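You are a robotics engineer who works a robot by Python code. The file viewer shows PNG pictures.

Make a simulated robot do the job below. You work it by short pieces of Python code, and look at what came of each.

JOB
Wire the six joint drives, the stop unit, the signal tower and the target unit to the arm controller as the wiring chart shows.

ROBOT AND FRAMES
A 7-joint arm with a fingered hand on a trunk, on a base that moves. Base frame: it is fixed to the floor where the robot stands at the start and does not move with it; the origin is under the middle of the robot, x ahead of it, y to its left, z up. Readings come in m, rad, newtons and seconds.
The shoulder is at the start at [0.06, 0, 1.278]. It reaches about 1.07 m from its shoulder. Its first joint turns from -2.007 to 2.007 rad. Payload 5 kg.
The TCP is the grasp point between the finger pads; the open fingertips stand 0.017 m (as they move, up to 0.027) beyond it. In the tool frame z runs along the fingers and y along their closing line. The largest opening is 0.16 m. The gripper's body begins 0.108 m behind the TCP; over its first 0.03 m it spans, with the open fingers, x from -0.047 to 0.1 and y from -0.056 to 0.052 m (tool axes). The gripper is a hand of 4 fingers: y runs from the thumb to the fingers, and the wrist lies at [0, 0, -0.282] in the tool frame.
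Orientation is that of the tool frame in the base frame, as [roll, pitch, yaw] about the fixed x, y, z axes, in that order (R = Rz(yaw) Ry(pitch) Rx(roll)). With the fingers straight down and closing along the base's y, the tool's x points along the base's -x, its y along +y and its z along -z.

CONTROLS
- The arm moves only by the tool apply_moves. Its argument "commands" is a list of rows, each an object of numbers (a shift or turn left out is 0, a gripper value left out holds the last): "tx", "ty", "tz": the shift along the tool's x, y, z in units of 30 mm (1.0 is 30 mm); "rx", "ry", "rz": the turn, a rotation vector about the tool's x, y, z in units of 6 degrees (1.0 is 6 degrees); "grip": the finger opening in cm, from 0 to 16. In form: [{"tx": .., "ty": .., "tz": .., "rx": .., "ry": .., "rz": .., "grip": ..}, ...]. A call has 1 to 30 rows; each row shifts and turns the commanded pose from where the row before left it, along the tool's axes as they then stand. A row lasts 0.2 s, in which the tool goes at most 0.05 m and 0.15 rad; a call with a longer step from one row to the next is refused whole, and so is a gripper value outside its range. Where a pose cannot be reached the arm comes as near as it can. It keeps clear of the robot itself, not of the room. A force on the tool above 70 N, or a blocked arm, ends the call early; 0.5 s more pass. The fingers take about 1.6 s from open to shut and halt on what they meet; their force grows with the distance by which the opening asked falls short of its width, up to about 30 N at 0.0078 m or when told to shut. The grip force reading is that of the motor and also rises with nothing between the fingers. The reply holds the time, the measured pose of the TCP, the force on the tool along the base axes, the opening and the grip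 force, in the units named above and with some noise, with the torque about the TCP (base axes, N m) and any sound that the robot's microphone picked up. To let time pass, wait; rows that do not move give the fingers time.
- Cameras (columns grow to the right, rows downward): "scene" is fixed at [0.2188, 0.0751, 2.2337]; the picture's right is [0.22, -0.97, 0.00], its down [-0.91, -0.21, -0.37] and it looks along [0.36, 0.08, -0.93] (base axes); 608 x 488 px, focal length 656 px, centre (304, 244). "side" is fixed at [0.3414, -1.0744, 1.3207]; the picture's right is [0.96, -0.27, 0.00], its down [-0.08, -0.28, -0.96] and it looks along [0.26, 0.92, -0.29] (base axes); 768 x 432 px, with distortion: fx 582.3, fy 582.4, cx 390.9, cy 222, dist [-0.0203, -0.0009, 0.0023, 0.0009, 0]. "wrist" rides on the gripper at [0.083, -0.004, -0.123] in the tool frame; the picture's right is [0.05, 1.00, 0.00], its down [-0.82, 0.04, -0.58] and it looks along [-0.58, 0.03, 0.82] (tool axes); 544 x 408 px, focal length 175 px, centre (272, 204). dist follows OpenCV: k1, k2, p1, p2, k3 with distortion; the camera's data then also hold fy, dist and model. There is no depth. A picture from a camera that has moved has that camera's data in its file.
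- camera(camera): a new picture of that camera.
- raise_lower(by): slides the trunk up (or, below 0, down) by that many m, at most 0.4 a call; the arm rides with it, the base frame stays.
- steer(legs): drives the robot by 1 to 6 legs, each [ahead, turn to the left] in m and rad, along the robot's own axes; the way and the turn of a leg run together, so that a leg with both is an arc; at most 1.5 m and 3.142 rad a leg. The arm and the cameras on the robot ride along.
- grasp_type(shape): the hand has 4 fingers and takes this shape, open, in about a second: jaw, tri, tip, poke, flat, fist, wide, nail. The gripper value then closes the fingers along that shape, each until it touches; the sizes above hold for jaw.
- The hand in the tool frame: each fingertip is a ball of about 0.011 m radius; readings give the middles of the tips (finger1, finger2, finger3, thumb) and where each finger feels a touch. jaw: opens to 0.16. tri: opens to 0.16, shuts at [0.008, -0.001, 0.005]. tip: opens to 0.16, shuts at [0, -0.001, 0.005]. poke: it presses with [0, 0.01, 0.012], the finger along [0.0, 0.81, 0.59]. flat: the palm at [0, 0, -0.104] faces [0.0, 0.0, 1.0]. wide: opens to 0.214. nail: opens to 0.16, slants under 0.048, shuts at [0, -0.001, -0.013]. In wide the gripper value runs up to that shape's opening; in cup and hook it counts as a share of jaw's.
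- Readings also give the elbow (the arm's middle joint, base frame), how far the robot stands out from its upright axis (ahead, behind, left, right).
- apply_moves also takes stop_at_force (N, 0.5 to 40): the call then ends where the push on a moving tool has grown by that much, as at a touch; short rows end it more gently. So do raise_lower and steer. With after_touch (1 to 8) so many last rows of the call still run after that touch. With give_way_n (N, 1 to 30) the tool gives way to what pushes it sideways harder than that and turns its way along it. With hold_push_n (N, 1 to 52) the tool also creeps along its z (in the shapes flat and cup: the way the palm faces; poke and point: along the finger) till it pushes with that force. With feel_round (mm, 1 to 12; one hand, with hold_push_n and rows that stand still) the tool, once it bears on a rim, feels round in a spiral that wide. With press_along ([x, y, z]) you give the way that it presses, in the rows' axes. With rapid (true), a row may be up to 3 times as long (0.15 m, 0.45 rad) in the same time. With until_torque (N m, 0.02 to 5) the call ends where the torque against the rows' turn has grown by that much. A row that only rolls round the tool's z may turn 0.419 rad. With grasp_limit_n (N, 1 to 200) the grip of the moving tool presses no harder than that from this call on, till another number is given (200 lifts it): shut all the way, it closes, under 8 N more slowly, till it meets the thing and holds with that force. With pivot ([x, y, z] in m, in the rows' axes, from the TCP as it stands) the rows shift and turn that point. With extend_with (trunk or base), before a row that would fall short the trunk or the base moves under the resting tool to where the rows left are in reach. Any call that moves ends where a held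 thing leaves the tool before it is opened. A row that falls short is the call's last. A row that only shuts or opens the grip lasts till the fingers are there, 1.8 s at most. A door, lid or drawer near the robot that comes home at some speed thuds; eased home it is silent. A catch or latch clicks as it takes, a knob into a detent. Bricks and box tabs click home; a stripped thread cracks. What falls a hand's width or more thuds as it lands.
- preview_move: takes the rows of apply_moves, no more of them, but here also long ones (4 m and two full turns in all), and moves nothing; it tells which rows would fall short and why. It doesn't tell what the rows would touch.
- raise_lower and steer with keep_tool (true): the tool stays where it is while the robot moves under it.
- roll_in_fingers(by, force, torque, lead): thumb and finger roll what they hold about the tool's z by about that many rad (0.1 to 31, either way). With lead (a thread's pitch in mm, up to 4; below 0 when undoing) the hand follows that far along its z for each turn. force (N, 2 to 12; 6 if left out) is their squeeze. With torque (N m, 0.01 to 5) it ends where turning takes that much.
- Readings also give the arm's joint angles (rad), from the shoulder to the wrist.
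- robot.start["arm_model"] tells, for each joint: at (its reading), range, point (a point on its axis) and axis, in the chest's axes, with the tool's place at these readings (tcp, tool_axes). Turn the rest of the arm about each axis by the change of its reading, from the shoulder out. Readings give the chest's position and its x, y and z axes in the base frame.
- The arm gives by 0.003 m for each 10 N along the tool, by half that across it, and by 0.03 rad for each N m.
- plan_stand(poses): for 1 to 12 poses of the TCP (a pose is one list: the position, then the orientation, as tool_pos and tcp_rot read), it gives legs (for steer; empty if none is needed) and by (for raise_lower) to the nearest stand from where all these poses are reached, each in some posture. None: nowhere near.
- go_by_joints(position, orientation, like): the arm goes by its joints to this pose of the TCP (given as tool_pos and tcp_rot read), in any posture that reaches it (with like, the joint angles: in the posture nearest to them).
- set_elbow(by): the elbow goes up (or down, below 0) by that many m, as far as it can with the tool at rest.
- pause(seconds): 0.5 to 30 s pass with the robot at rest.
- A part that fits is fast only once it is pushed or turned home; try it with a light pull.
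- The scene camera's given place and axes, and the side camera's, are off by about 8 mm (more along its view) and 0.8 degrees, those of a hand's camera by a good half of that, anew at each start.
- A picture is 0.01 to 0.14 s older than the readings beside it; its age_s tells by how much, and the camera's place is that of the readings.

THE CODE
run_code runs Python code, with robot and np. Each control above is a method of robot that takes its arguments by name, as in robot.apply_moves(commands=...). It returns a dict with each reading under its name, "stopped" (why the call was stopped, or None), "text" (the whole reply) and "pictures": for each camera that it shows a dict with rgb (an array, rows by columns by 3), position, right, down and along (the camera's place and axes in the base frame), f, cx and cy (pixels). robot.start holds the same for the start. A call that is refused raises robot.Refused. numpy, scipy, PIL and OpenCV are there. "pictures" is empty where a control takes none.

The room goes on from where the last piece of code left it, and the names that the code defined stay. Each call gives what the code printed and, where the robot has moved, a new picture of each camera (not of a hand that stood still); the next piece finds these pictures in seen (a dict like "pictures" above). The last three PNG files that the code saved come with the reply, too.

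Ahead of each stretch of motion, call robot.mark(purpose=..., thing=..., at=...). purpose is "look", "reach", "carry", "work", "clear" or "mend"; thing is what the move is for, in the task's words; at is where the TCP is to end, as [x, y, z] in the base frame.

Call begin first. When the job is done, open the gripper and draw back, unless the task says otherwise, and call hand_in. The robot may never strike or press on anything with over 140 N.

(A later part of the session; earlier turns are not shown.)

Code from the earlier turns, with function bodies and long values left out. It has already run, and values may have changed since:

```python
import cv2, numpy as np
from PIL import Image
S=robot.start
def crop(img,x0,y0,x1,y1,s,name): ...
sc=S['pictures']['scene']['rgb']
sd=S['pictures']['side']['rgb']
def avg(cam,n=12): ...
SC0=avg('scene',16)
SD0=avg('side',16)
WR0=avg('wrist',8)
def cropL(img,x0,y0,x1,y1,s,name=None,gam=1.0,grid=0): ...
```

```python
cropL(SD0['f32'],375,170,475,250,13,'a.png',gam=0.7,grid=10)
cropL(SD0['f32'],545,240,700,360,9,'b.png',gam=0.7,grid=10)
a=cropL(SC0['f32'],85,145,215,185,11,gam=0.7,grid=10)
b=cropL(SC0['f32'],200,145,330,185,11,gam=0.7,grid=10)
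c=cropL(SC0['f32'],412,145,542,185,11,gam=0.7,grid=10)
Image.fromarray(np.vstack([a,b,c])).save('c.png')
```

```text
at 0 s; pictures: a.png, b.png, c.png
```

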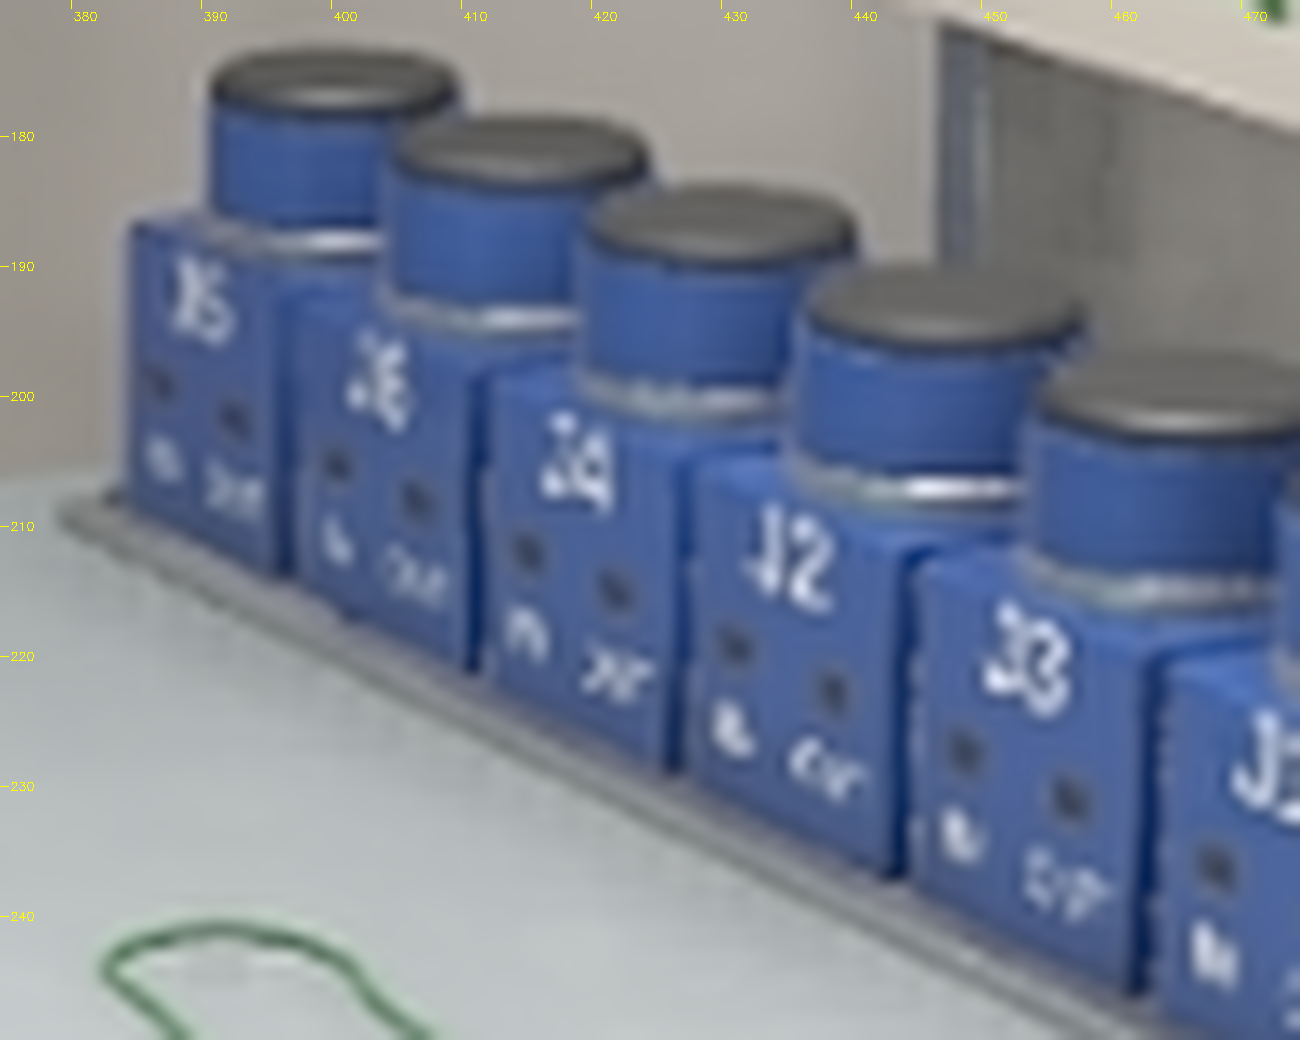

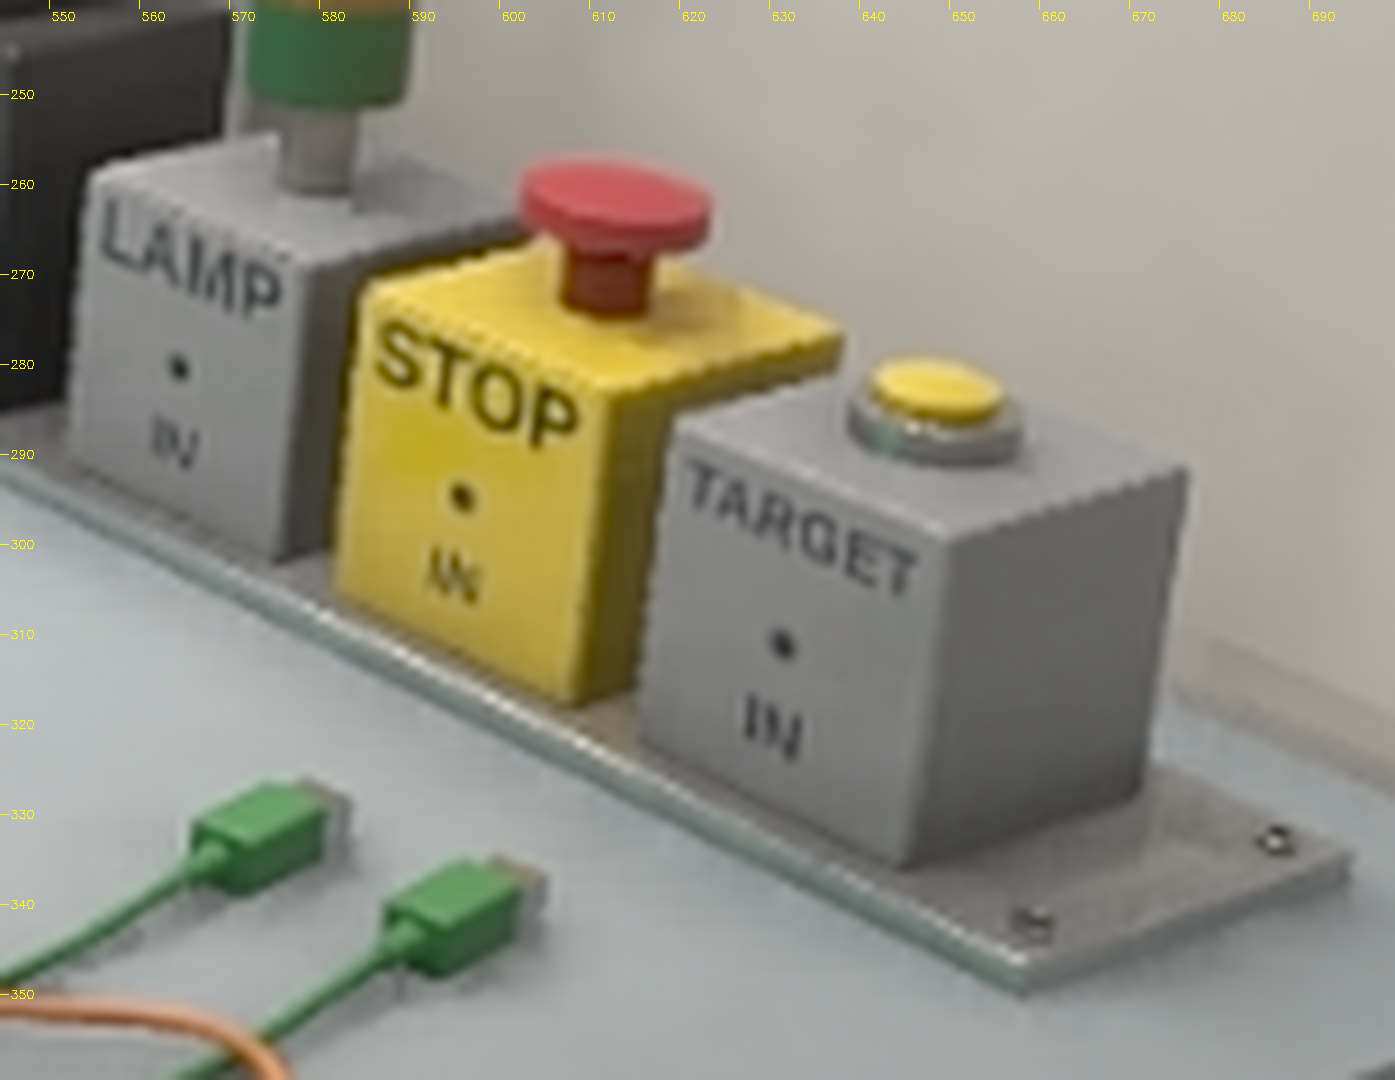

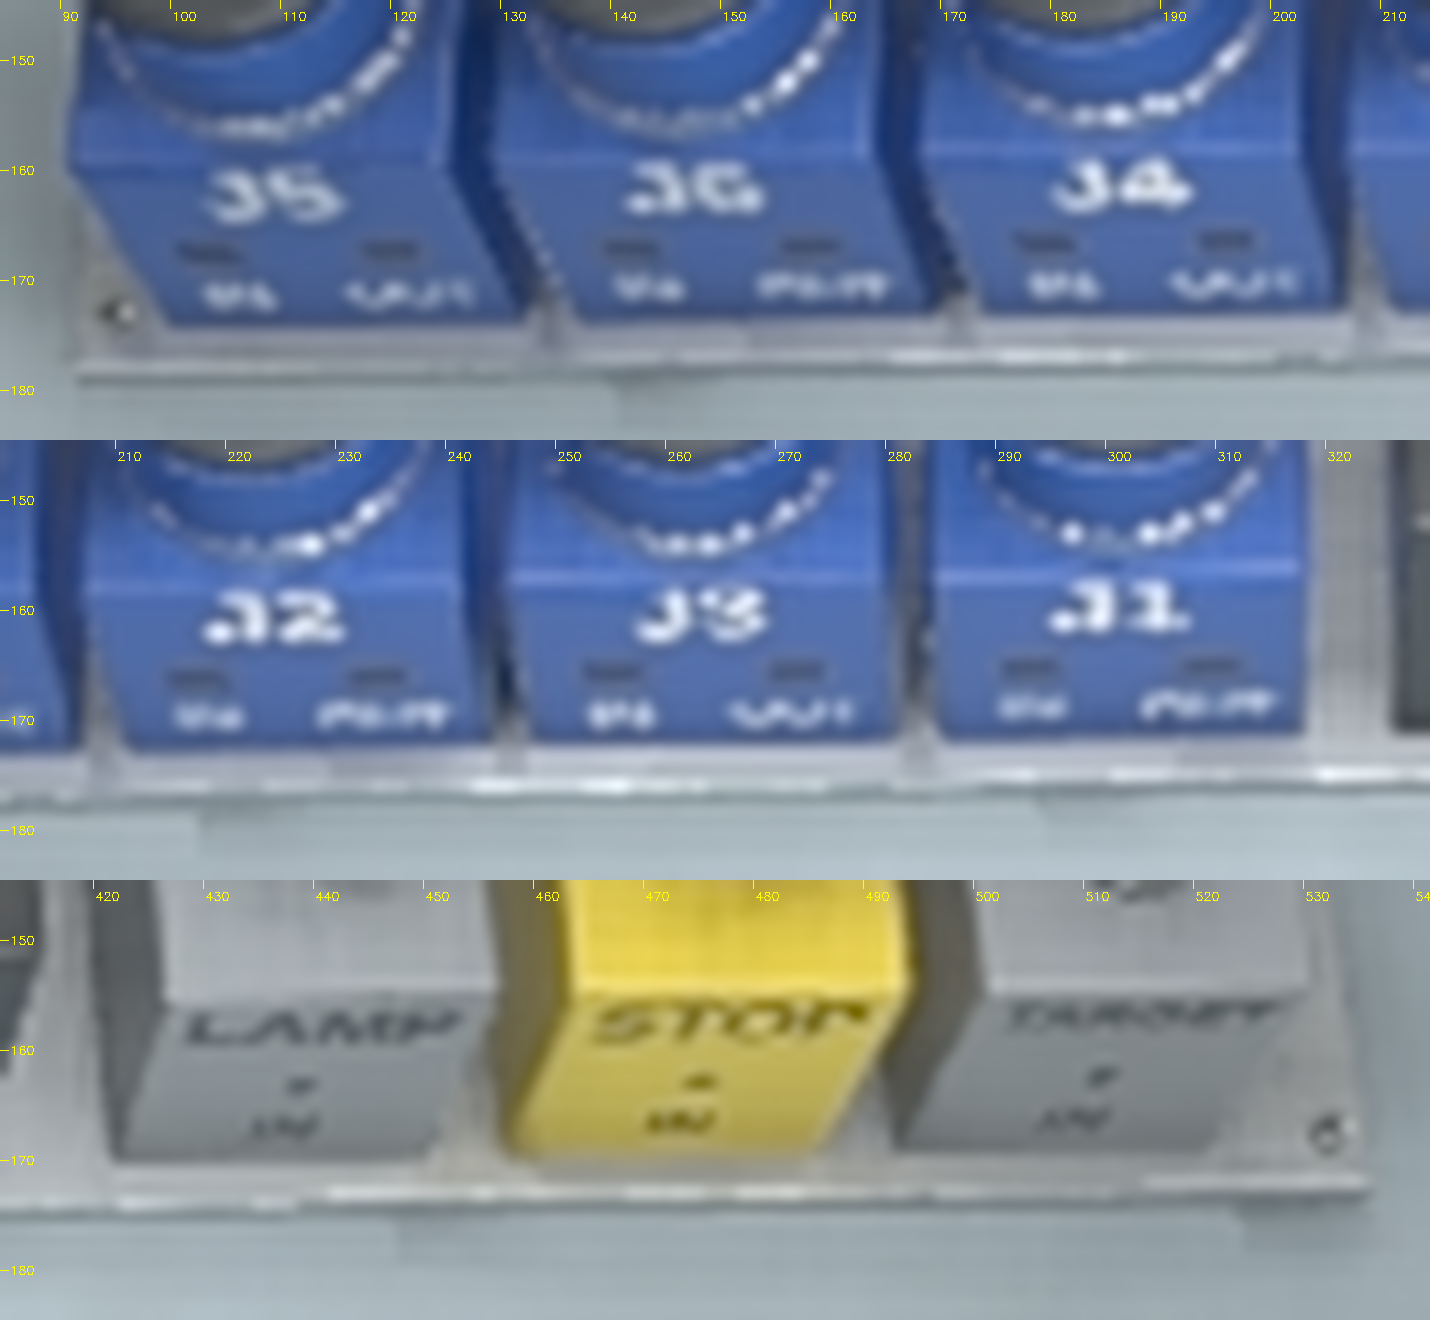

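```python
from scipy.spatial.transform import Rotation as Rot
from scipy.optimize import least_squares
np.set_printoptions(precision=4,suppress=True,linewidth=160)
def camR(p):
    R=np.array([p['right'],p['down'],p['along']],float)
    u,s,vt=np.linalg.svd(R); return u@vt
class Cam:
    def __init__(s,p=None,R=None,C=None,intr=None):
        if p is not None:
            s.R=camR(p); s.C=np.array(p['position'],float)
            s.intr=(p['f'],p.get('fy',p['f']),p['cx'],p['cy'],np.array(p.get('dist',np.zeros(5)),float))
        else: s.R,s.C,s.intr=R,C,intr
    def adj(s,d):
        return Cam(R=Rot.from_rotvec(d[3:6]).as_matrix()@s.R,C=s.C+d[:3],intr=s.intr)
    def proj(s,P):
        P=np.asarray(P,float); q=(P-s.C)@s.R.T
        x=q[...,0]/q[...,2]; y=q[...,1]/q[...,2]
        fx,fy,cx,cy,k=s.intr; r2=x*x+y*y; rad=1+k[0]*r2+k[1]*r2**2+k[4]*r2**3
        xd=x*rad+2*k[2]*x*y+k[3]*(r2+2*x*x); yd=y*rad+k[2]*(r2+2*y*y)+2*k[3]*x*y
        return np.stack([fx*xd+cx-0.5,fy*yd+cy-0.5],-1)
    def ray(s,uv):
        fx,fy,cx,cy,k=s.intr
        uv=np.asarray(uv,float)
        xd=(uv[...,0]+0.5-cx)/fx; yd=(uv[...,1]+0.5-cy)/fy; x,y=xd.copy(),yd.copy()
        for i in range(6):
            r2=x*x+y*y; rad=1+k[0]*r2+k[1]*r2**2+k[4]*r2**3
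            x=(xd-2*k[2]*x*y-k[3]*(r2+2*x*x))/rad; y=(yd-k[2]*(r2+2*y*y)-2*k[3]*x*y)/rad
        d=np.stack([x,y,np.ones_like(x)],-1)@s.R
        return d/np.linalg.norm(d,axis=-1,keepdims=True)
    def onz(s,uv,z):
        d=s.ray(uv); return s.C+d*((z-s.C[2])/d[...,2])[...,None]
def tri(obs):
    A=np.zeros((3,3));b=np.zeros(3)
    for c,uv in obs:
        d=c.ray(uv); M=np.eye(3)-np.outer(d,d); A+=M; b+=M@c.C
    P=np.linalg.solve(A,b)
    return P,[np.round(c.proj(P)-uv,1) for c,uv in obs]
cS0=Cam(SC0); cD0=Cam(SD0); cW0=Cam(WR0)
sockpx={
'J5I':((103.4,167.6),(386.7,199.0)),'J5O':((120.0,167.3),(392.4,201.6)),
'J6I':((141.9,167.1),(400.3,205.3)),'J6O':((158.1,166.9),(406.6,208.0)),
'J4I':((179.5,166.6),(415.0,212.0)),'J4O':((196.0,166.4),(421.8,214.9)),
'J2I':((217.4,166.2),(431.1,219.3)),'J2O':((233.9,166.0),(438.5,222.7)),
'J3I':((255.0,165.7),(448.7,227.3)),'J3O':((271.9,165.5),(456.7,230.9)),
'J1I':((293.0,165.1),(468.0,236.1)),'J1O':((309.6,165.0),(477.0,240.1)),
'BUS':((338.3,164.4),(494.0,248.1)),'X1':((362.5,164.2),(508.8,255.0)),'X2':((381.5,163.8),(521.3,260.5)),'X3':((400.3,163.6),(534.7,266.5)),
'LAMP':((438.8,163.1),(564.4,280.4)),'STOP':((475.1,162.8),(595.7,294.7)),'TARGET':((511.6,162.3),(631.4,311.2))}
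prev=None
for k,(a,b) in sockpx.items():
    P,e=tri([(cS0,np.array(a)),(cD0,np.array(b))]); print(k,P,e, None if prev is None else round(np.linalg.norm(P-prev),4)); prev=P
# plug blobs
def blobs(img,kind,ksz):
    f=img.astype(np.float32); R,G,B=f[...,0],f[...,1],f[...,2]
    m=((G-np.maximum(R,B))>14) if kind=='g' else ((R-G>35)&(R-B>60))
    m=cv2.morphologyEx(m.astype(np.uint8),cv2.MORPH_OPEN,np.ones((ksz,ksz),np.uint8))
    n,l,st,c=cv2.connectedComponentsWithStats(m)
    return [(np.round(c[i],1),st[i,4]) for i in range(1,n)]
for nm,im,k in(('scene',SC0,5),('side',SD0,5)):
    for kind in 'go':
        print(nm,kind,[(tuple(c),a) for c,a in blobs(im['rgb'],kind,k) if c[1]>190])
cropL(WR0['f32'],180,150,400,330,6,'a.png',grid=10)
```

```text
J5I [0.8285 0.7062 0.8492] [array([-1.1,  2.9]), array([ 2.1, -0.8])] None
J5O [0.8375 0.6679 0.8497] [array([-1.2,  3.1]), array([ 2.3, -0.9])] 0.0394
J6I [0.8493 0.6174 0.8497] [array([-1.3,  3.2]), array([ 2.4, -1. ])] 0.0519
J6O [0.8584 0.5799 0.8502] [array([-1.3,  3.1]), array([ 2.4, -1. ])] 0.0385
J4I [0.8702 0.5307 0.85  ] [array([-1.3,  3.3]), array([ 2.6, -1.1])] 0.0506
J4O [0.879  0.4925 0.8509] [array([-1.4,  3.3]), array([ 2.7, -1.1])] 0.0393
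J2I [0.891  0.4433 0.8505] [array([-1.4,  3.4]), array([ 2.8, -1.2])] 0.0506
J2O [0.8999 0.4053 0.8507] [array([-1.5,  3.5]), array([ 2.9, -1.2])] 0.0391
J3I [0.912  0.3567 0.8507] [array([-1.5,  3.4]), array([ 3. , -1.3])] 0.05
J3O [0.9205 0.3177 0.8517] [array([-1.6,  3.6]), array([ 3.2, -1.4])] 0.04
J1I [0.933  0.2693 0.8512] [array([-1.7,  3.6]), array([ 3.3, -1.5])] 0.05
J1O [0.9418 0.231  0.8518] [array([-1.7,  3.6]), array([ 3.4, -1.5])] 0.0393
BUS [0.9588 0.1652 0.8509] [array([-1.8,  3.7]), array([ 3.7, -1.7])] 0.0679
X1 [0.9715 0.1095 0.8513] [array([-2. ,  3.9]), array([ 3.9, -1.8])] 0.0571
X2 [0.9819 0.0659 0.8522] [array([-2.1,  4. ]), array([ 4.2, -2. ])] 0.0448
X3 [0.9925 0.0226 0.8523] [array([-2.1,  3.9]), array([ 4.3, -2. ])] 0.0446
LAMP [ 1.0145 -0.0659  0.8516] [array([-2.3,  4. ]), array([ 4.7, -2.2])] 0.0912
STOP [ 1.0345 -0.1494  0.8518] [array([-2.5,  4. ]), array([ 5. , -2.4])] 0.0859
TARGET [ 1.0553 -0.2334  0.8515] [array([-2.7,  4. ]), array([ 5.5, -2.7])] 0.0865
scene g [((np.float64(512.5), np.float64(204.9)), np.int32(92)), ((np.float64(494.3), np.float64(208.7)), np.int32(97)), ((np.float64(436.2), np.float64(207.6)), np.int32(92)), ((np.float64(434.8), np.float64(224.7)), np.int32(93)), ((np.float64(315.2), np.float64(229.3)), np.int32(93)), ((np.float64(312.6), np.float64(247.0)), np.int32(83)), ((np.float64(142.6), np.float64(259.0)), np.int32(95)), ((np.float64(426.5), np.float64(266.0)), np.int32(84)), ((np.float64(130.9), np.float64(273.6)), np.int32(96)), ((np.float64(427.1), np.float64(285.0)), np.int32(88)), ((np.float64(268.3), np.float64(305.3)), np.int32(91)), ((np.float64(277.9), np.float64(322.3)), np.int32(97))]
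scene o [((np.float64(375.5), np.float64(252.5)), np.int32(62)), ((np.float64(392.0), np.float64(262.6)), np.int32(75)), ((np.float64(466.5), np.float64(293.6)), np.int32(63)), ((np.float64(234.1), np.float64(304.6)), np.int32(74)), ((np.float64(483.0), np.float64(311.0)), np.int32(72)), ((np.float64(233.1), np.float64(324.1)), np.int32(77))]
side g [((np.float64(324.4), np.float64(226.9)), np.int32(40)), ((np.float64(338.0), np.float64(227.5)), np.int32(50)), ((np.float64(579.0), np.float64(245.9)), np.int32(145)), ((np.float64(337.3), np.float64(266.5)), np.int32(197)), ((np.float64(428.6), np.float64(264.0)), np.int32(53)), ((np.float64(412.3), np.float64(266.2)), np.int32(53)), ((np.float64(524.3), np.float64(303.8)), np.int32(93)), ((np.float64(505.2), np.float64(306.4)), np.int32(99)), ((np.float64(457.9), np.float64(312.6)), np.int32(127)), ((np.float64(438.2), np.float64(317.0)), np.int32(136)), ((np.float64(572.9), np.float64(332.4)), np.int32(144)), ((np.float64(594.1), np.float64(341.1)), np.int32(156)), ((np.float64(518.0), np.float64(363.0)), np.int32(35)), ((np.float64(507.5), np.float64(370.0)), np.int32(30))]
side o [((np.float64(585.5), np.float64(217.0)), np.int32(30)), ((np.float64(608.5), np.float64(269.2)), np.int32(374)), ((np.float64(440.1), np.float64(289.9)), np.int32(86)), ((np.float64(440.9), np.float64(297.5)), np.int32(77)), ((np.float64(453.9), np.float64(337.7)), np.int32(121)), ((np.float64(445.7), np.float64(350.9)), np.int32(132))]
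at 0 s; pictures: a.png
```

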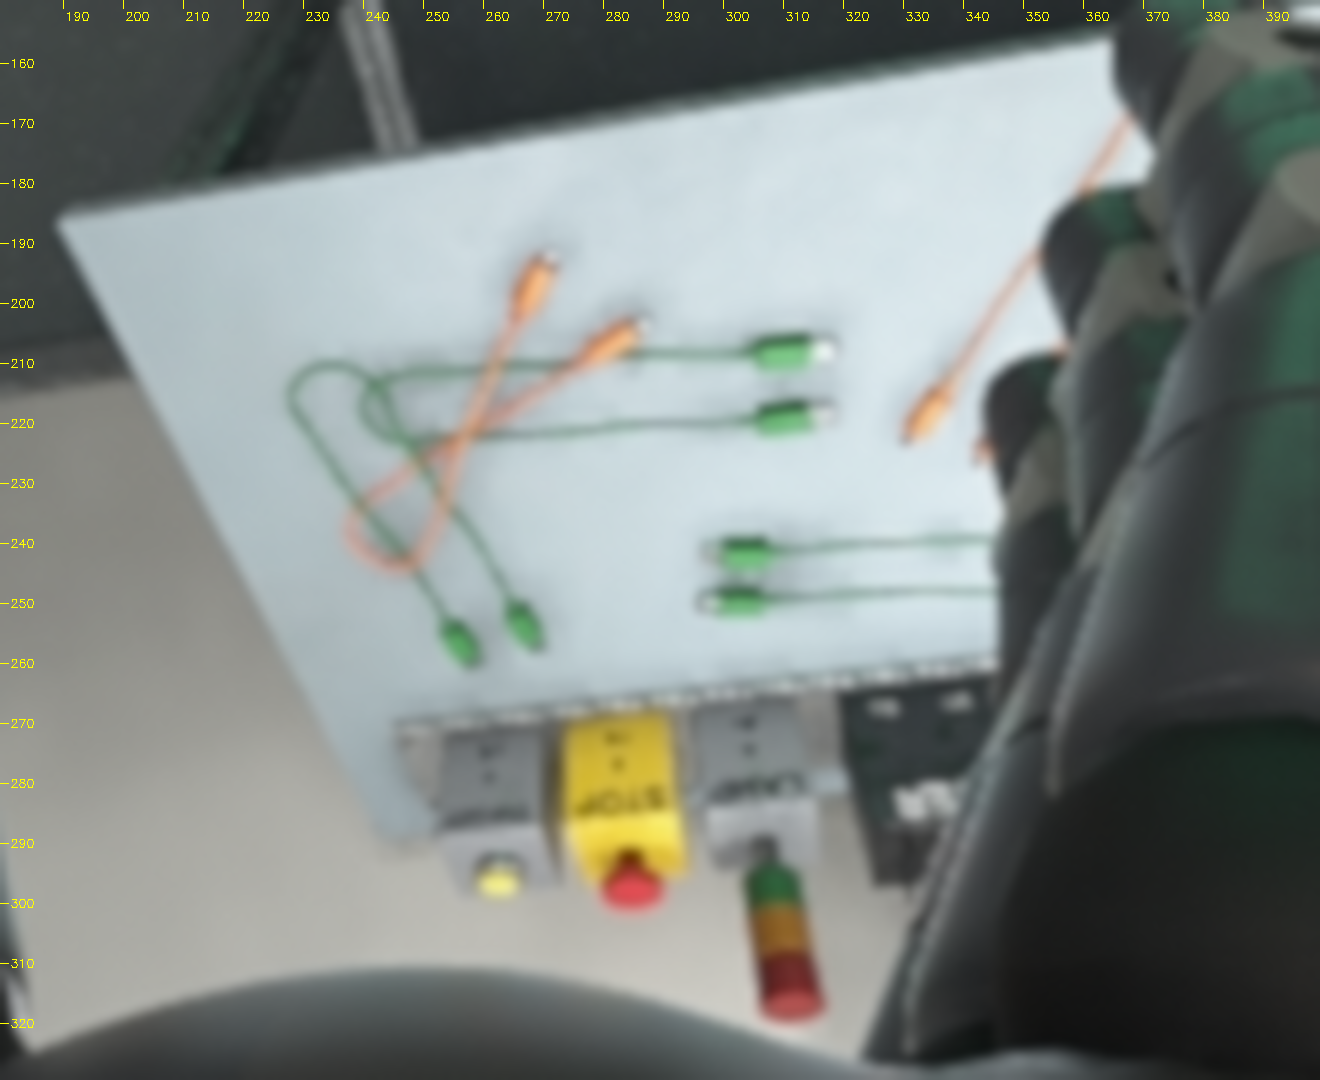

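```python
wpx={'TARGET':(261.0,279.0),'STOP':(282.5,276.8),'LAMP':(304.3,274.5)}
plugpx={ # scene, side, wrist
'gA1':((512.5,204.9),(594.1,341.1),(256.0,256.3)),'gA2':((494.3,208.7),(572.9,332.4),(266.8,253.8)),
'gB1':((436.2,207.6),(524.3,303.8),(302.5,249.7)),'gB2':((434.8,224.7),(505.2,306.4),(303.5,241.5)),
'gC1':((426.5,266.0),(457.9,312.6),(310.2,219.0)),'gC2':((427.1,285.0),(438.2,317.0),(310.0,208.2)),
'gD1':((315.2,229.3),(429.4,264.8),None),'gD2':((312.6,247.0),(413.0,267.0),None),
'gE1':((268.3,305.3),(343.0,263.8),None),'gE2':((277.9,322.3),(331.3,269.6),None),
'gF1':((142.6,259.0),(338.3,227.5),None),'gF2':((130.9,273.6),(324.4,226.9),None),
'oA1':((466.5,293.6),(453.9,337.7),(281.5,206.3)),'oA2':((483.0,311.0),(445.7,350.9),(268.3,197.3)),
'oB1':((375.5,252.5),(440.1,289.9),None),'oB2':((392.0,262.6),(440.9,297.8),(334.2,218.7)),
'oC1':((234.1,304.6),(332.0,254.0),None),'oC2':((233.1,324.1),(316.0,257.2),None)}
sn=list(sockpx); pn=list(plugpx)
def unpack(x):
    return x[:6],x[6:12],x[12:18],x[18:22],x[22:22+len(sn)],x[22+len(sn):].reshape(-1,2)
def railP(r,s):
    yaw=r[0]; n=np.array([np.cos(yaw),np.sin(yaw),0]); t=np.array([-np.sin(yaw),np.cos(yaw),0])
    return n*r[1]+t*s+np.array([0,0,r[2]])
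def res(x):
    a,b,w,r,ss,pp=unpack(x); A=cS0.adj(a);B=cD0.adj(b);W=cW0.adj(w); out=[]
    for k,s in zip(sn,ss):
        P=railP(r,s); out+=list((A.proj(P)-sockpx[k][0])/0.3)+list((B.proj(P)-sockpx[k][1])/0.3)
        if k in wpx: out+=list((W.proj(P)-wpx[k])/0.3)
    for k,p in zip(pn,pp):
        P=np.r_[p,r[3]]
        for c,u in zip((A,B,W),plugpx[k]):
            if u is not None: out+=list((c.proj(P)-u)/0.6)
    out+=list(a[:3]/0.006)+list(a[3:]/0.009)+list(b[:3]/0.006)+list(b[3:]/0.009)+list(w[:3]/0.003)+list(w[3:]/0.006)
    return np.array(out)
x0=np.r_[np.zeros(18),0.23,0.97,0.85,0.81,np.linspace(0.5,-0.45,len(sn)),np.concatenate([cS0.onz(np.array(plugpx[k][0]),0.81)[:2] for k in pn])]
sol=least_squares(res,x0,loss='soft_l1',f_scale=2)
a,b,w,r,ss,pp=unpack(sol.x); print(a,b,w,r,np.sqrt(np.mean(sol.fun**2)))
cov=np.linalg.inv(sol.jac.T@sol.jac); print(np.sqrt(np.diag(cov))[:23])
for k,s in zip(sn,ss): print(k,round(s,4),railP(r,s))
for k,p in zip(pn,pp): print(k,p)
cS=cS0.adj(a); cD=cD0.adj(b)
for uv in [(51,351),(590,344),(78,124),(548,120)]: print(cS.onz(np.array(uv,float),r[3]-0.007))
```

```text
[-0.0017 -0.0022 -0.0035  0.0158 -0.0026 -0.0059] [-0.0035 -0.0042  0.0036 -0.0022  0.0032  0.0023] [ 0.0013  0.0016 -0.     -0.0028 -0.0031  0.0014] [0.2351 0.9429 0.8606 0.8237] 0.3891547349442769
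[0.0054 0.0052 0.0056 0.0047 0.0036 0.004  0.0044 0.0052 0.0044 0.0019 0.0042 0.0029 0.0028 0.0029 0.0028 0.0048 0.005  0.0044 0.0044 0.0063 0.0054 0.0054
 0.0079]
J5I 0.4763 [0.8061 0.6828 0.8606]
J5O 0.4377 [0.8151 0.6453 0.8606]
J6I 0.3866 [0.827  0.5956 0.8606]
J6O 0.3488 [0.8358 0.5588 0.8606]
J4I 0.2988 [0.8474 0.5102 0.8606]
J4O 0.2604 [0.8564 0.4729 0.8606]
J2I 0.2103 [0.868  0.4242 0.8606]
J2O 0.1718 [0.877  0.3867 0.8606]
J3I 0.1223 [0.8885 0.3386 0.8606]
J3O 0.0833 [0.8976 0.3006 0.8606]
J1I 0.0336 [0.9092 0.2523 0.8606]
J1O -0.0051 [0.9182 0.2147 0.8606]
BUS -0.0727 [0.934  0.1489 0.8606]
X1 -0.129 [0.9471 0.0941 0.8606]
X2 -0.1732 [0.9574 0.0512 0.8606]
X3 -0.2174 [0.9677 0.0082 0.8606]
LAMP -0.3079 [ 0.9887 -0.0799  0.8606]
STOP -0.3928 [ 1.0085 -0.1624  0.8606]
TARGET -0.4784 [ 1.0284 -0.2457  0.8606]
gA1 [ 0.9381 -0.2686]
gA2 [ 0.9198 -0.2283]
gB1 [ 0.8917 -0.0946]
gB2 [ 0.8478 -0.0976]
gC1 [ 0.7447 -0.0951]
gC2 [ 0.7006 -0.1034]
gD1 [0.7769 0.1702]
gD2 [0.7336 0.1666]
gE1 [0.5769 0.2328]
gE2 [0.5436 0.2031]
gF1 [0.6203 0.537 ]
gF2 [0.5814 0.5522]
oA1 [ 0.6993 -0.1917]
oA2 [ 0.668  -0.2329]
oB1 [0.751  0.0233]
oB2 [ 0.7369 -0.018 ]
oC1 [0.5623 0.3073]
oC2 [0.5194 0.2978]
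[0.3765 0.6693 0.8167]
[ 0.6473 -0.4709  0.8167]
[0.9262 0.8028 0.8167]
[ 1.1918 -0.3313  0.8167]
at 0 s; pictures: none, as the robot has not moved
```

```python
YAW=r[0]; nA=np.array([np.cos(YAW),np.sin(YAW),0]); nS=np.array([-np.sin(YAW),np.cos(YAW),0]); UP=np.array([0,0,1.])
FACE=r[1]; ZS=r[2]; ZT=r[3]-0.007
SOCK={k:s for k,s in zip(sn,ss)}
def W(a,s,z): return a*nA+s*nS+z*UP
def RF(P): P=np.asarray(P); return np.array([P@nA,P@nS,P[2]])
def toolR(head,tilt):
    # head: base-frame heading of the plug nose; tilt: fingers lean toward the nose
    d=np.array([np.cos(head),np.sin(head),0]); y=np.array([-np.sin(head),np.cos(head),0])
    z=-UP*np.cos(tilt)+d*np.sin(tilt); return np.column_stack([np.cross(y,z),y,z])
def rpy(R): return Rot.from_matrix(R).as_euler('xyz')
def Rof(e): return Rot.from_euler('xyz',e).as_matrix()
AM=S['arm_model']
def fk(q):
    R=np.eye(3);t=np.zeros(3);pts=[]
    for i in range(7):
        p=np.array(AM['point'][i]);ax=np.array(AM['axis'][i]);ax=ax/np.linalg.norm(ax)
        pts.append(R@p+t)
        Ri=Rot.from_rotvec(ax*(q[i]-AM['at'][i])).as_matrix()
        t=t+R@(p-Ri@p); R=R@Ri
    return R@np.array(AM['tcp'])+t, R@np.array(AM['tool_axes']).T, pts
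for i in range(3):
    rr=robot.camera(camera='wrist'); print(rr.keys(), rr['pictures']['wrist']['position'],rr['pictures']['wrist']['along'])
print(fk(AM['at']))
for tilt in (0,0.3,0.45):
    poses=[list(W(FACE-0.015,SOCK[k],ZS))+list(rpy(toolR(YAW,tilt))) for k in ('J5I','J1I','TARGET')]
    for k,h in (('gA1',18),('gB1',-95),('gC2',90),('gE2',120),('gF2',55),('oA2',155),('oC2',-85),('oB1',-25)):
        poses.append(list(np.r_[pp[pn.index(k)],ZT+0.012])+list(rpy(toolR(YAW+np.radians(h),tilt))))
    print(tilt,robot.plan_stand(poses=[[float(v) for v in p] for p in poses])['text'])
# base outline and shelf
for uv,z in (((312,471),0.3),((312,471),0.2),((130,430),0.5),((0,372),1.3)): print(uv,z,cS.onz(np.array(uv,float),z))
print(tri([(cS,np.array([312,473.])),(cW0,np.array([340,55.]))]))
cropL(SD0['f32'],0,0,400,432,3,'a.png',gam=0.7,grid=20)
```

```text
dict_keys(['stopped', 'text', 'taken', 'pictures']) [ 0.3849 -0.2421  1.2557] [ 0.5759  0.0314 -0.8169]
dict_keys(['stopped', 'text', 'taken', 'pictures']) [ 0.3849 -0.2421  1.2557] [ 0.5759  0.0314 -0.8169]
dict_keys(['stopped', 'text', 'taken', 'pictures']) [ 0.3849 -0.2421  1.2557] [ 0.5759  0.0314 -0.8169]
(array([ 0.4673, -0.2376, -0.1446]), array([[-1.    ,  0.    ,  0.0001],
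       [ 0.    ,  1.    , -0.0001],
       [-0.0001, -0.0001, -1.    ]]), [array([ 0.0599,  0.    , -0.0999]), array([0.0599, 0.    , 0.0001]), array([ 0.0943, -0.0057,  0.1108]), array([ 0.2058, -0.0405,  0.3583]), array([ 0.3054, -0.1107,  0.308 ]), array([ 0.4672, -0.2375,  0.1371]), array([ 0.4673, -0.2376,  0.0671])])
0 legs: [[0.0, 0.166], [0.4562, 0.0], [0.0, -0.166]]
by: 0.1
0.3 legs: [[0.0, 0.166], [0.4562, 0.0], [0.0, -0.166]]
by: 0.1
0.45 legs: [[0.3, 0.0]]
by: 0.0
(312, 471) 0.3 [0.2753 0.061  0.3   ]
(312, 471) 0.2 [0.2783 0.0604 0.2   ]
(130, 430) 0.5 [0.2645 0.5356 0.5   ]
(0, 372) 1.3 [0.278  0.5251 1.3   ]
(array([0.2754, 0.0608, 0.2293]), [array([-0.2, -1.3]), array([-0.1, -1. ])])
at 0 s; pictures: scene, wrist, side, a.png
```

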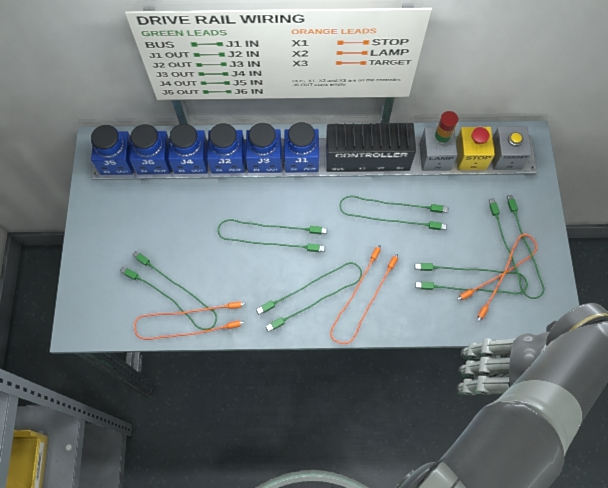

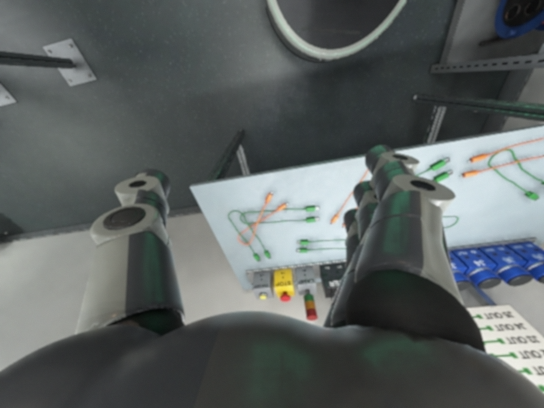

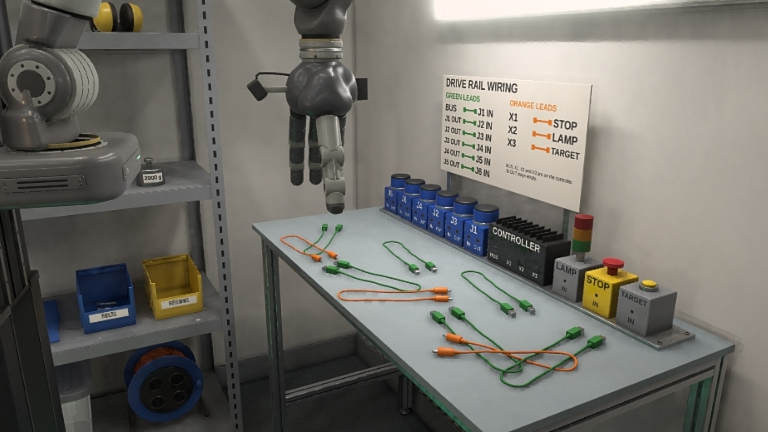

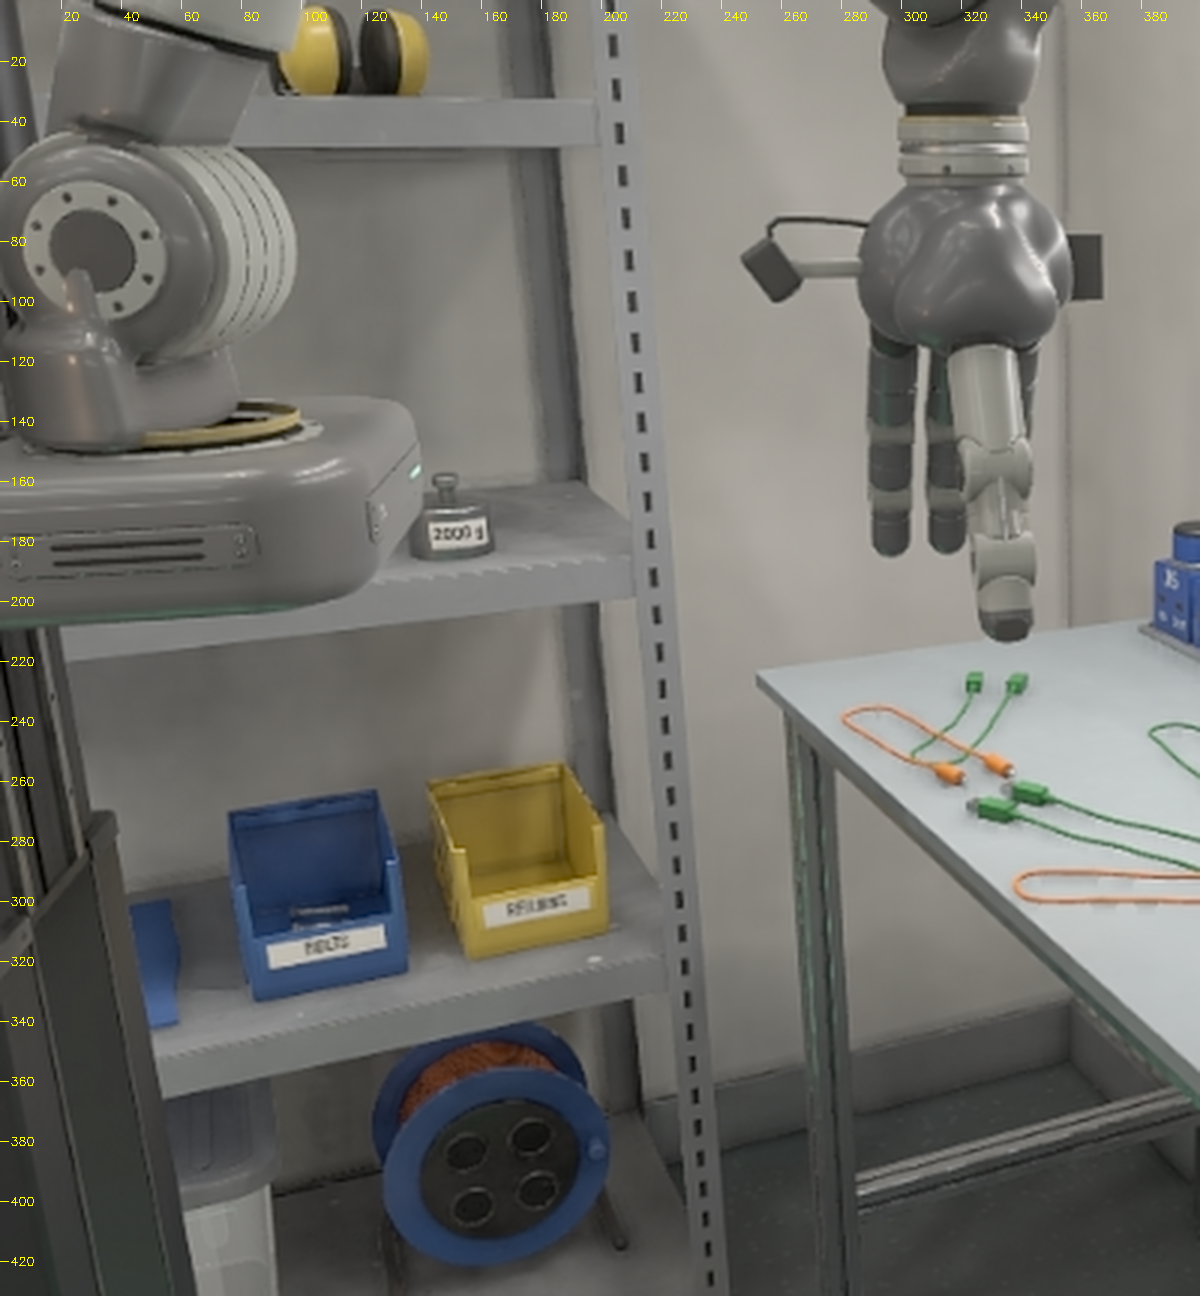

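```python
RNG=np.array(AM['range'])
_P=np.array(AM['point']);_A=np.array(AM['axis']);_A=_A/np.linalg.norm(_A,axis=1,keepdims=True)
def rod(ax,a):
    K=np.array([[0,-ax[2],ax[1]],[ax[2],0,-ax[0]],[-ax[1],ax[0],0]]); return np.eye(3)+np.sin(a)*K+(1-np.cos(a))*K@K
def fkJ(q):
    R=np.eye(3);t=np.zeros(3);pts=[];axs=[]
    for i in range(7):
        pts.append(R@_P[i]+t); axs.append(R@_A[i]); Ri=rod(_A[i],q[i]-AM['at'][i]); t=t+R@(_P[i]-Ri@_P[i]); R=R@Ri
    p=R@np.array(AM['tcp'])+t; pts=np.array(pts);axs=np.array(axs)
    return p,R@np.array(AM['tool_axes']).T,np.vstack([np.cross(axs,p-pts).T,axs.T]),pts
def ikstep(q,p,R,n=30,null=0.0):
    q=np.array(q,float)
    for i in range(n):
        p0,R0,J,pts=fkJ(q); e=np.r_[p-p0,Rot.from_matrix(R@R0.T).as_rotvec()]
        Ji=J.T@np.linalg.inv(J@J.T+1e-4*np.eye(6)); dq=Ji@e
        if null: dq+=(np.eye(7)-Ji@J)@(-null*np.array([0,0,q[2],0,0,0,0]))
        q+=np.clip(dq,-0.2,0.2)
    return q,np.linalg.norm(e)
def path_q(q,p1,R1,n=12,null=0.3,dhead=None):
    p0,R0,_,_=fkJ(q); rv=Rot.from_matrix(R1@R0.T).as_rotvec()
    for i in range(1,n+1):
        q,e=ikstep(q,p0+(p1-p0)*i/n,Rot.from_rotvec(rv*i/n).as_matrix()@R0,6,null)
    return ikstep(q,p1,R1,20,null)
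PLH={'gA1':18,'gB1':-95,'gC2':90,'gD1':-95,'gE2':120,'gF2':55,'oA1':125,'oA2':155,'oC2':-85,'oB1':-25}
for ab in (0.26,):
  for tilt in (0.0,0.35,0.5):
    print('a',ab,'tilt',tilt)
    Rb=Rot.from_euler('z',YAW).as_matrix(); cb=W(ab,0,1.279)
    qh,e=path_q(AM['at'],Rb.T@(W(0.8,0,0.95)-cb),Rb.T@toolR(YAW,tilt)); print('home',qh,round(e,4))
    for k in ('J5I','J1I','TARGET'):
        q,e=path_q(qh,Rb.T@(W(FACE-0.015,SOCK[k],ZS)-cb),Rb.T@toolR(YAW,tilt)); print(k,np.round(q,2),round(e,4))
    for k,h in PLH.items():
        q,e=path_q(qh,Rb.T@(np.r_[pp[pn.index(k)],ZT+0.012]-cb),Rb.T@toolR(YAW+np.radians(h),tilt)); print(k,np.round(q,2),round(e,4))
```

```text
a 0.26 tilt 0.0
home [ 0.      0.649   0.      2.0184 -0.1401  0.5495 -1.7109] 0.0
J5I [-0.66  1.64 -0.    0.2  -0.45  1.54 -1.36] 0.0003
J1I [-0.06  1.03 -0.    1.5  -0.18  0.7  -1.7 ] 0.0
TARGET [ 0.67  1.64 -0.    0.2  -0.45  1.54 -2.69] 0.0016
gA1 [ 0.74  1.34  0.    0.92 -0.28  1.03 -2.9 ] 0.0
gB1 [ 0.5   1.09 -0.03  1.49 -0.13  0.65 -0.63] 0.0
gC2 [ 0.75  0.89  0.09  2.09 -0.48  0.2  -3.47] 0.0
gD1 [-0.03  0.93 -0.07  1.95  0.13  0.31 -0.21] 0.0
gE2 [-0.41  0.87 -0.13  2.52 -0.31 -0.3  -2.88] 0.0
gF2 [-0.81  1.01  0.02  1.7  -0.16  0.5  -1.81] 0.0
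oA1 [ 0.94  0.93  0.12  1.96 -0.44  0.31 -4.35] 0.0
oA2 [ 1.07  0.93  0.14  1.96 -0.51  0.32 -4.93] 0.0
oC2 [-0.46  0.85  0.12  2.42  0.64 -0.18 -0.09] 0.0
oB1 [ 0.34  0.9  -0.01  2.05 -0.02  0.23 -1.58] 0.0
a 0.26 tilt 0.35
home [ 0.0376  0.5702  0.0402  2.3061  0.2479 -0.0998 -1.779 ] 0.0
J5I [-0.77  1.26 -0.04  1.04 -0.54  0.71 -0.72] 0.0
J1I [-0.1   0.93 -0.04  1.84  0.26  0.02 -1.76] 0.0
TARGET [ 0.76  1.27  0.01  1.04  0.21  0.72 -2.81] 0.0
gA1 [ 0.88  1.26  0.04  1.15  0.29  0.76 -3.33] 0.0
gB1 [ 0.16  1.1  -0.27  1.6  -0.39  0.46 -0.06] 0.0001
gC2 [ 0.91  0.99  0.11  1.87  0.09  0.65 -4.39] 0.0
gD1 [-0.42  1.02 -0.29  1.88 -0.33  0.46  0.42] 0.0001
gE2 [ 0.04  0.9   0.    2.4  -1.59 -0.34 -1.97] 0.0
gF2 [-0.73  0.95  0.07  1.99 -0.04 -0.17 -1.65] 0.0
oA1 [ 0.87  1.07  0.02  1.62 -0.22  0.94 -4.88] 0.0
oA2 [ 0.87  1.06  0.01  1.65 -0.45  0.89 -5.19] 0.0
oC2 [-0.8   0.91  0.03  2.25  2.33 -0.41 -1.39] 0.0
oB1 [ 0.33  0.9   0.    2.29  0.22 -0.47 -1.44] 0.0
a 0.26 tilt 0.5
home [ 0.055   0.5858  0.0568  2.4054  0.1719 -0.4044 -1.5559] 0.0
J5I [-0.91  1.24 -0.21  1.18 -0.56  0.51 -0.46] 0.0001
J1I [-0.08  0.93 -0.01  1.95  0.19 -0.28 -1.55] 0.0
TARGET [ 0.9   1.24  0.2   1.17  0.32  0.52 -2.95] 0.0001
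gA1 [ 0.91  1.27 -0.01  1.2  -2.11 -0.78 -0.11] 0.0
gB1 [ 0.3   1.1   0.    1.61  2.26 -0.67 -2.24] 0.0
gC2 [ 0.86  1.06 -0.01  1.75 -2.43 -0.92 -1.04] 0.0
gD1 [-0.24  1.04  0.01  1.82  2.47 -0.75 -1.83] 0.0
gE2 [ 0.13  0.95 -0.01  2.32 -1.87 -0.51 -1.7 ] 0.0
gF2 [-0.76  0.97  0.02  2.08 -0.07 -0.48 -1.45] 0.0
oA1 [ 0.86  1.17 -0.    1.44 -2.75 -1.21 -1.18] 0.0
oA2 [ 0.83  1.15 -0.    1.49 -3.05 -1.15 -1.49] 0.0
oC2 [-0.87  0.96  0.02  2.16  2.53 -0.61 -1.42] 0.0
oB1 [ 0.31  0.96 -0.    2.36  0.3  -0.79 -1.33] 0.0
at 0 s; pictures: none, as the robot has not moved
```

```python
LOG=[]
def show(rr,keys=('clock','tool_pos','tcp_rot','contact_force','torque','gripper_width','grip_force','fingertips','joint angles')):
    print(rr['text'])
p_end=np.array([0.24*np.sin(YAW)/YAW,0.24*(1-np.cos(YAW))/YAW,0])+Rot.from_euler('z',YAW).apply([0.467,-0.2376,1.133])
robot.mark(purpose='reach',thing='green lead',at=[float(v) for v in p_end])
rr=robot.grasp_type(shape='tip'); show(rr)
TIP_D=avg('side',4); TIP_W=avg('wrist',4); TIP_S=avg('scene',4); TIP_R=rr
print(np.abs(TIP_D['f32']-SD0['f32'])[300:400,400:700].std(), np.abs(robot.camera(camera='side')['pictures']['side']['rgb'].astype(float)-robot.camera(camera='side')['pictures']['side']['rgb']).std())
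cropL(TIP_D['f32'],230,0,400,230,5,'a.png',gam=0.8,grid=10)
cropL(TIP_W['f32'],0,0,544,408,2,'b.png',gam=0.8,grid=20)
cropL(TIP_S['f32'],400,260,608,488,5,'c.png',gam=0.8,grid=20)
```

```text
clock: 0.9
tool_pos: [0.467, -0.2376, 1.1334]
tcp_rot: [3.141, 0.0, 3.14]
contact_force: [-0.8, -0.9, -0.1]
torque: [0.02, -0.04, 0.02]
gripper_width: 0.1603
grip_force: 0.1
shape: tip
fingertips: [[0.0295, 0.1223, -0.0123], [-0.0002, 0.0894, 0.0071], [-0.0298, 0.1221, -0.0115], [0.0002, -0.0928, 0.0032]]
joint angles: [0.166, 0.305, -0.415, 1.99, -0.117, 1.026, -2.51]
elbow: [0.2057, -0.0413, 1.637]
trunk travel left (down, up): [-0.887, 0.103]
robot x, y, heading: [-0.0056, 0.0004, 0.002]
stands out: [0.534, 0.302, 0.345, 0.346]
chest position: [0.0004, -0.0006, 1.2792]
chest axes: [[1.0, 0.0, -0.0001], [0.0, 1.0, 0.0], [0.0001, 0.0, 1.0]]
0.3243368 0.7289651677659312
at 1 s; pictures: scene, wrist, side, a.png, b.png, c.png
```

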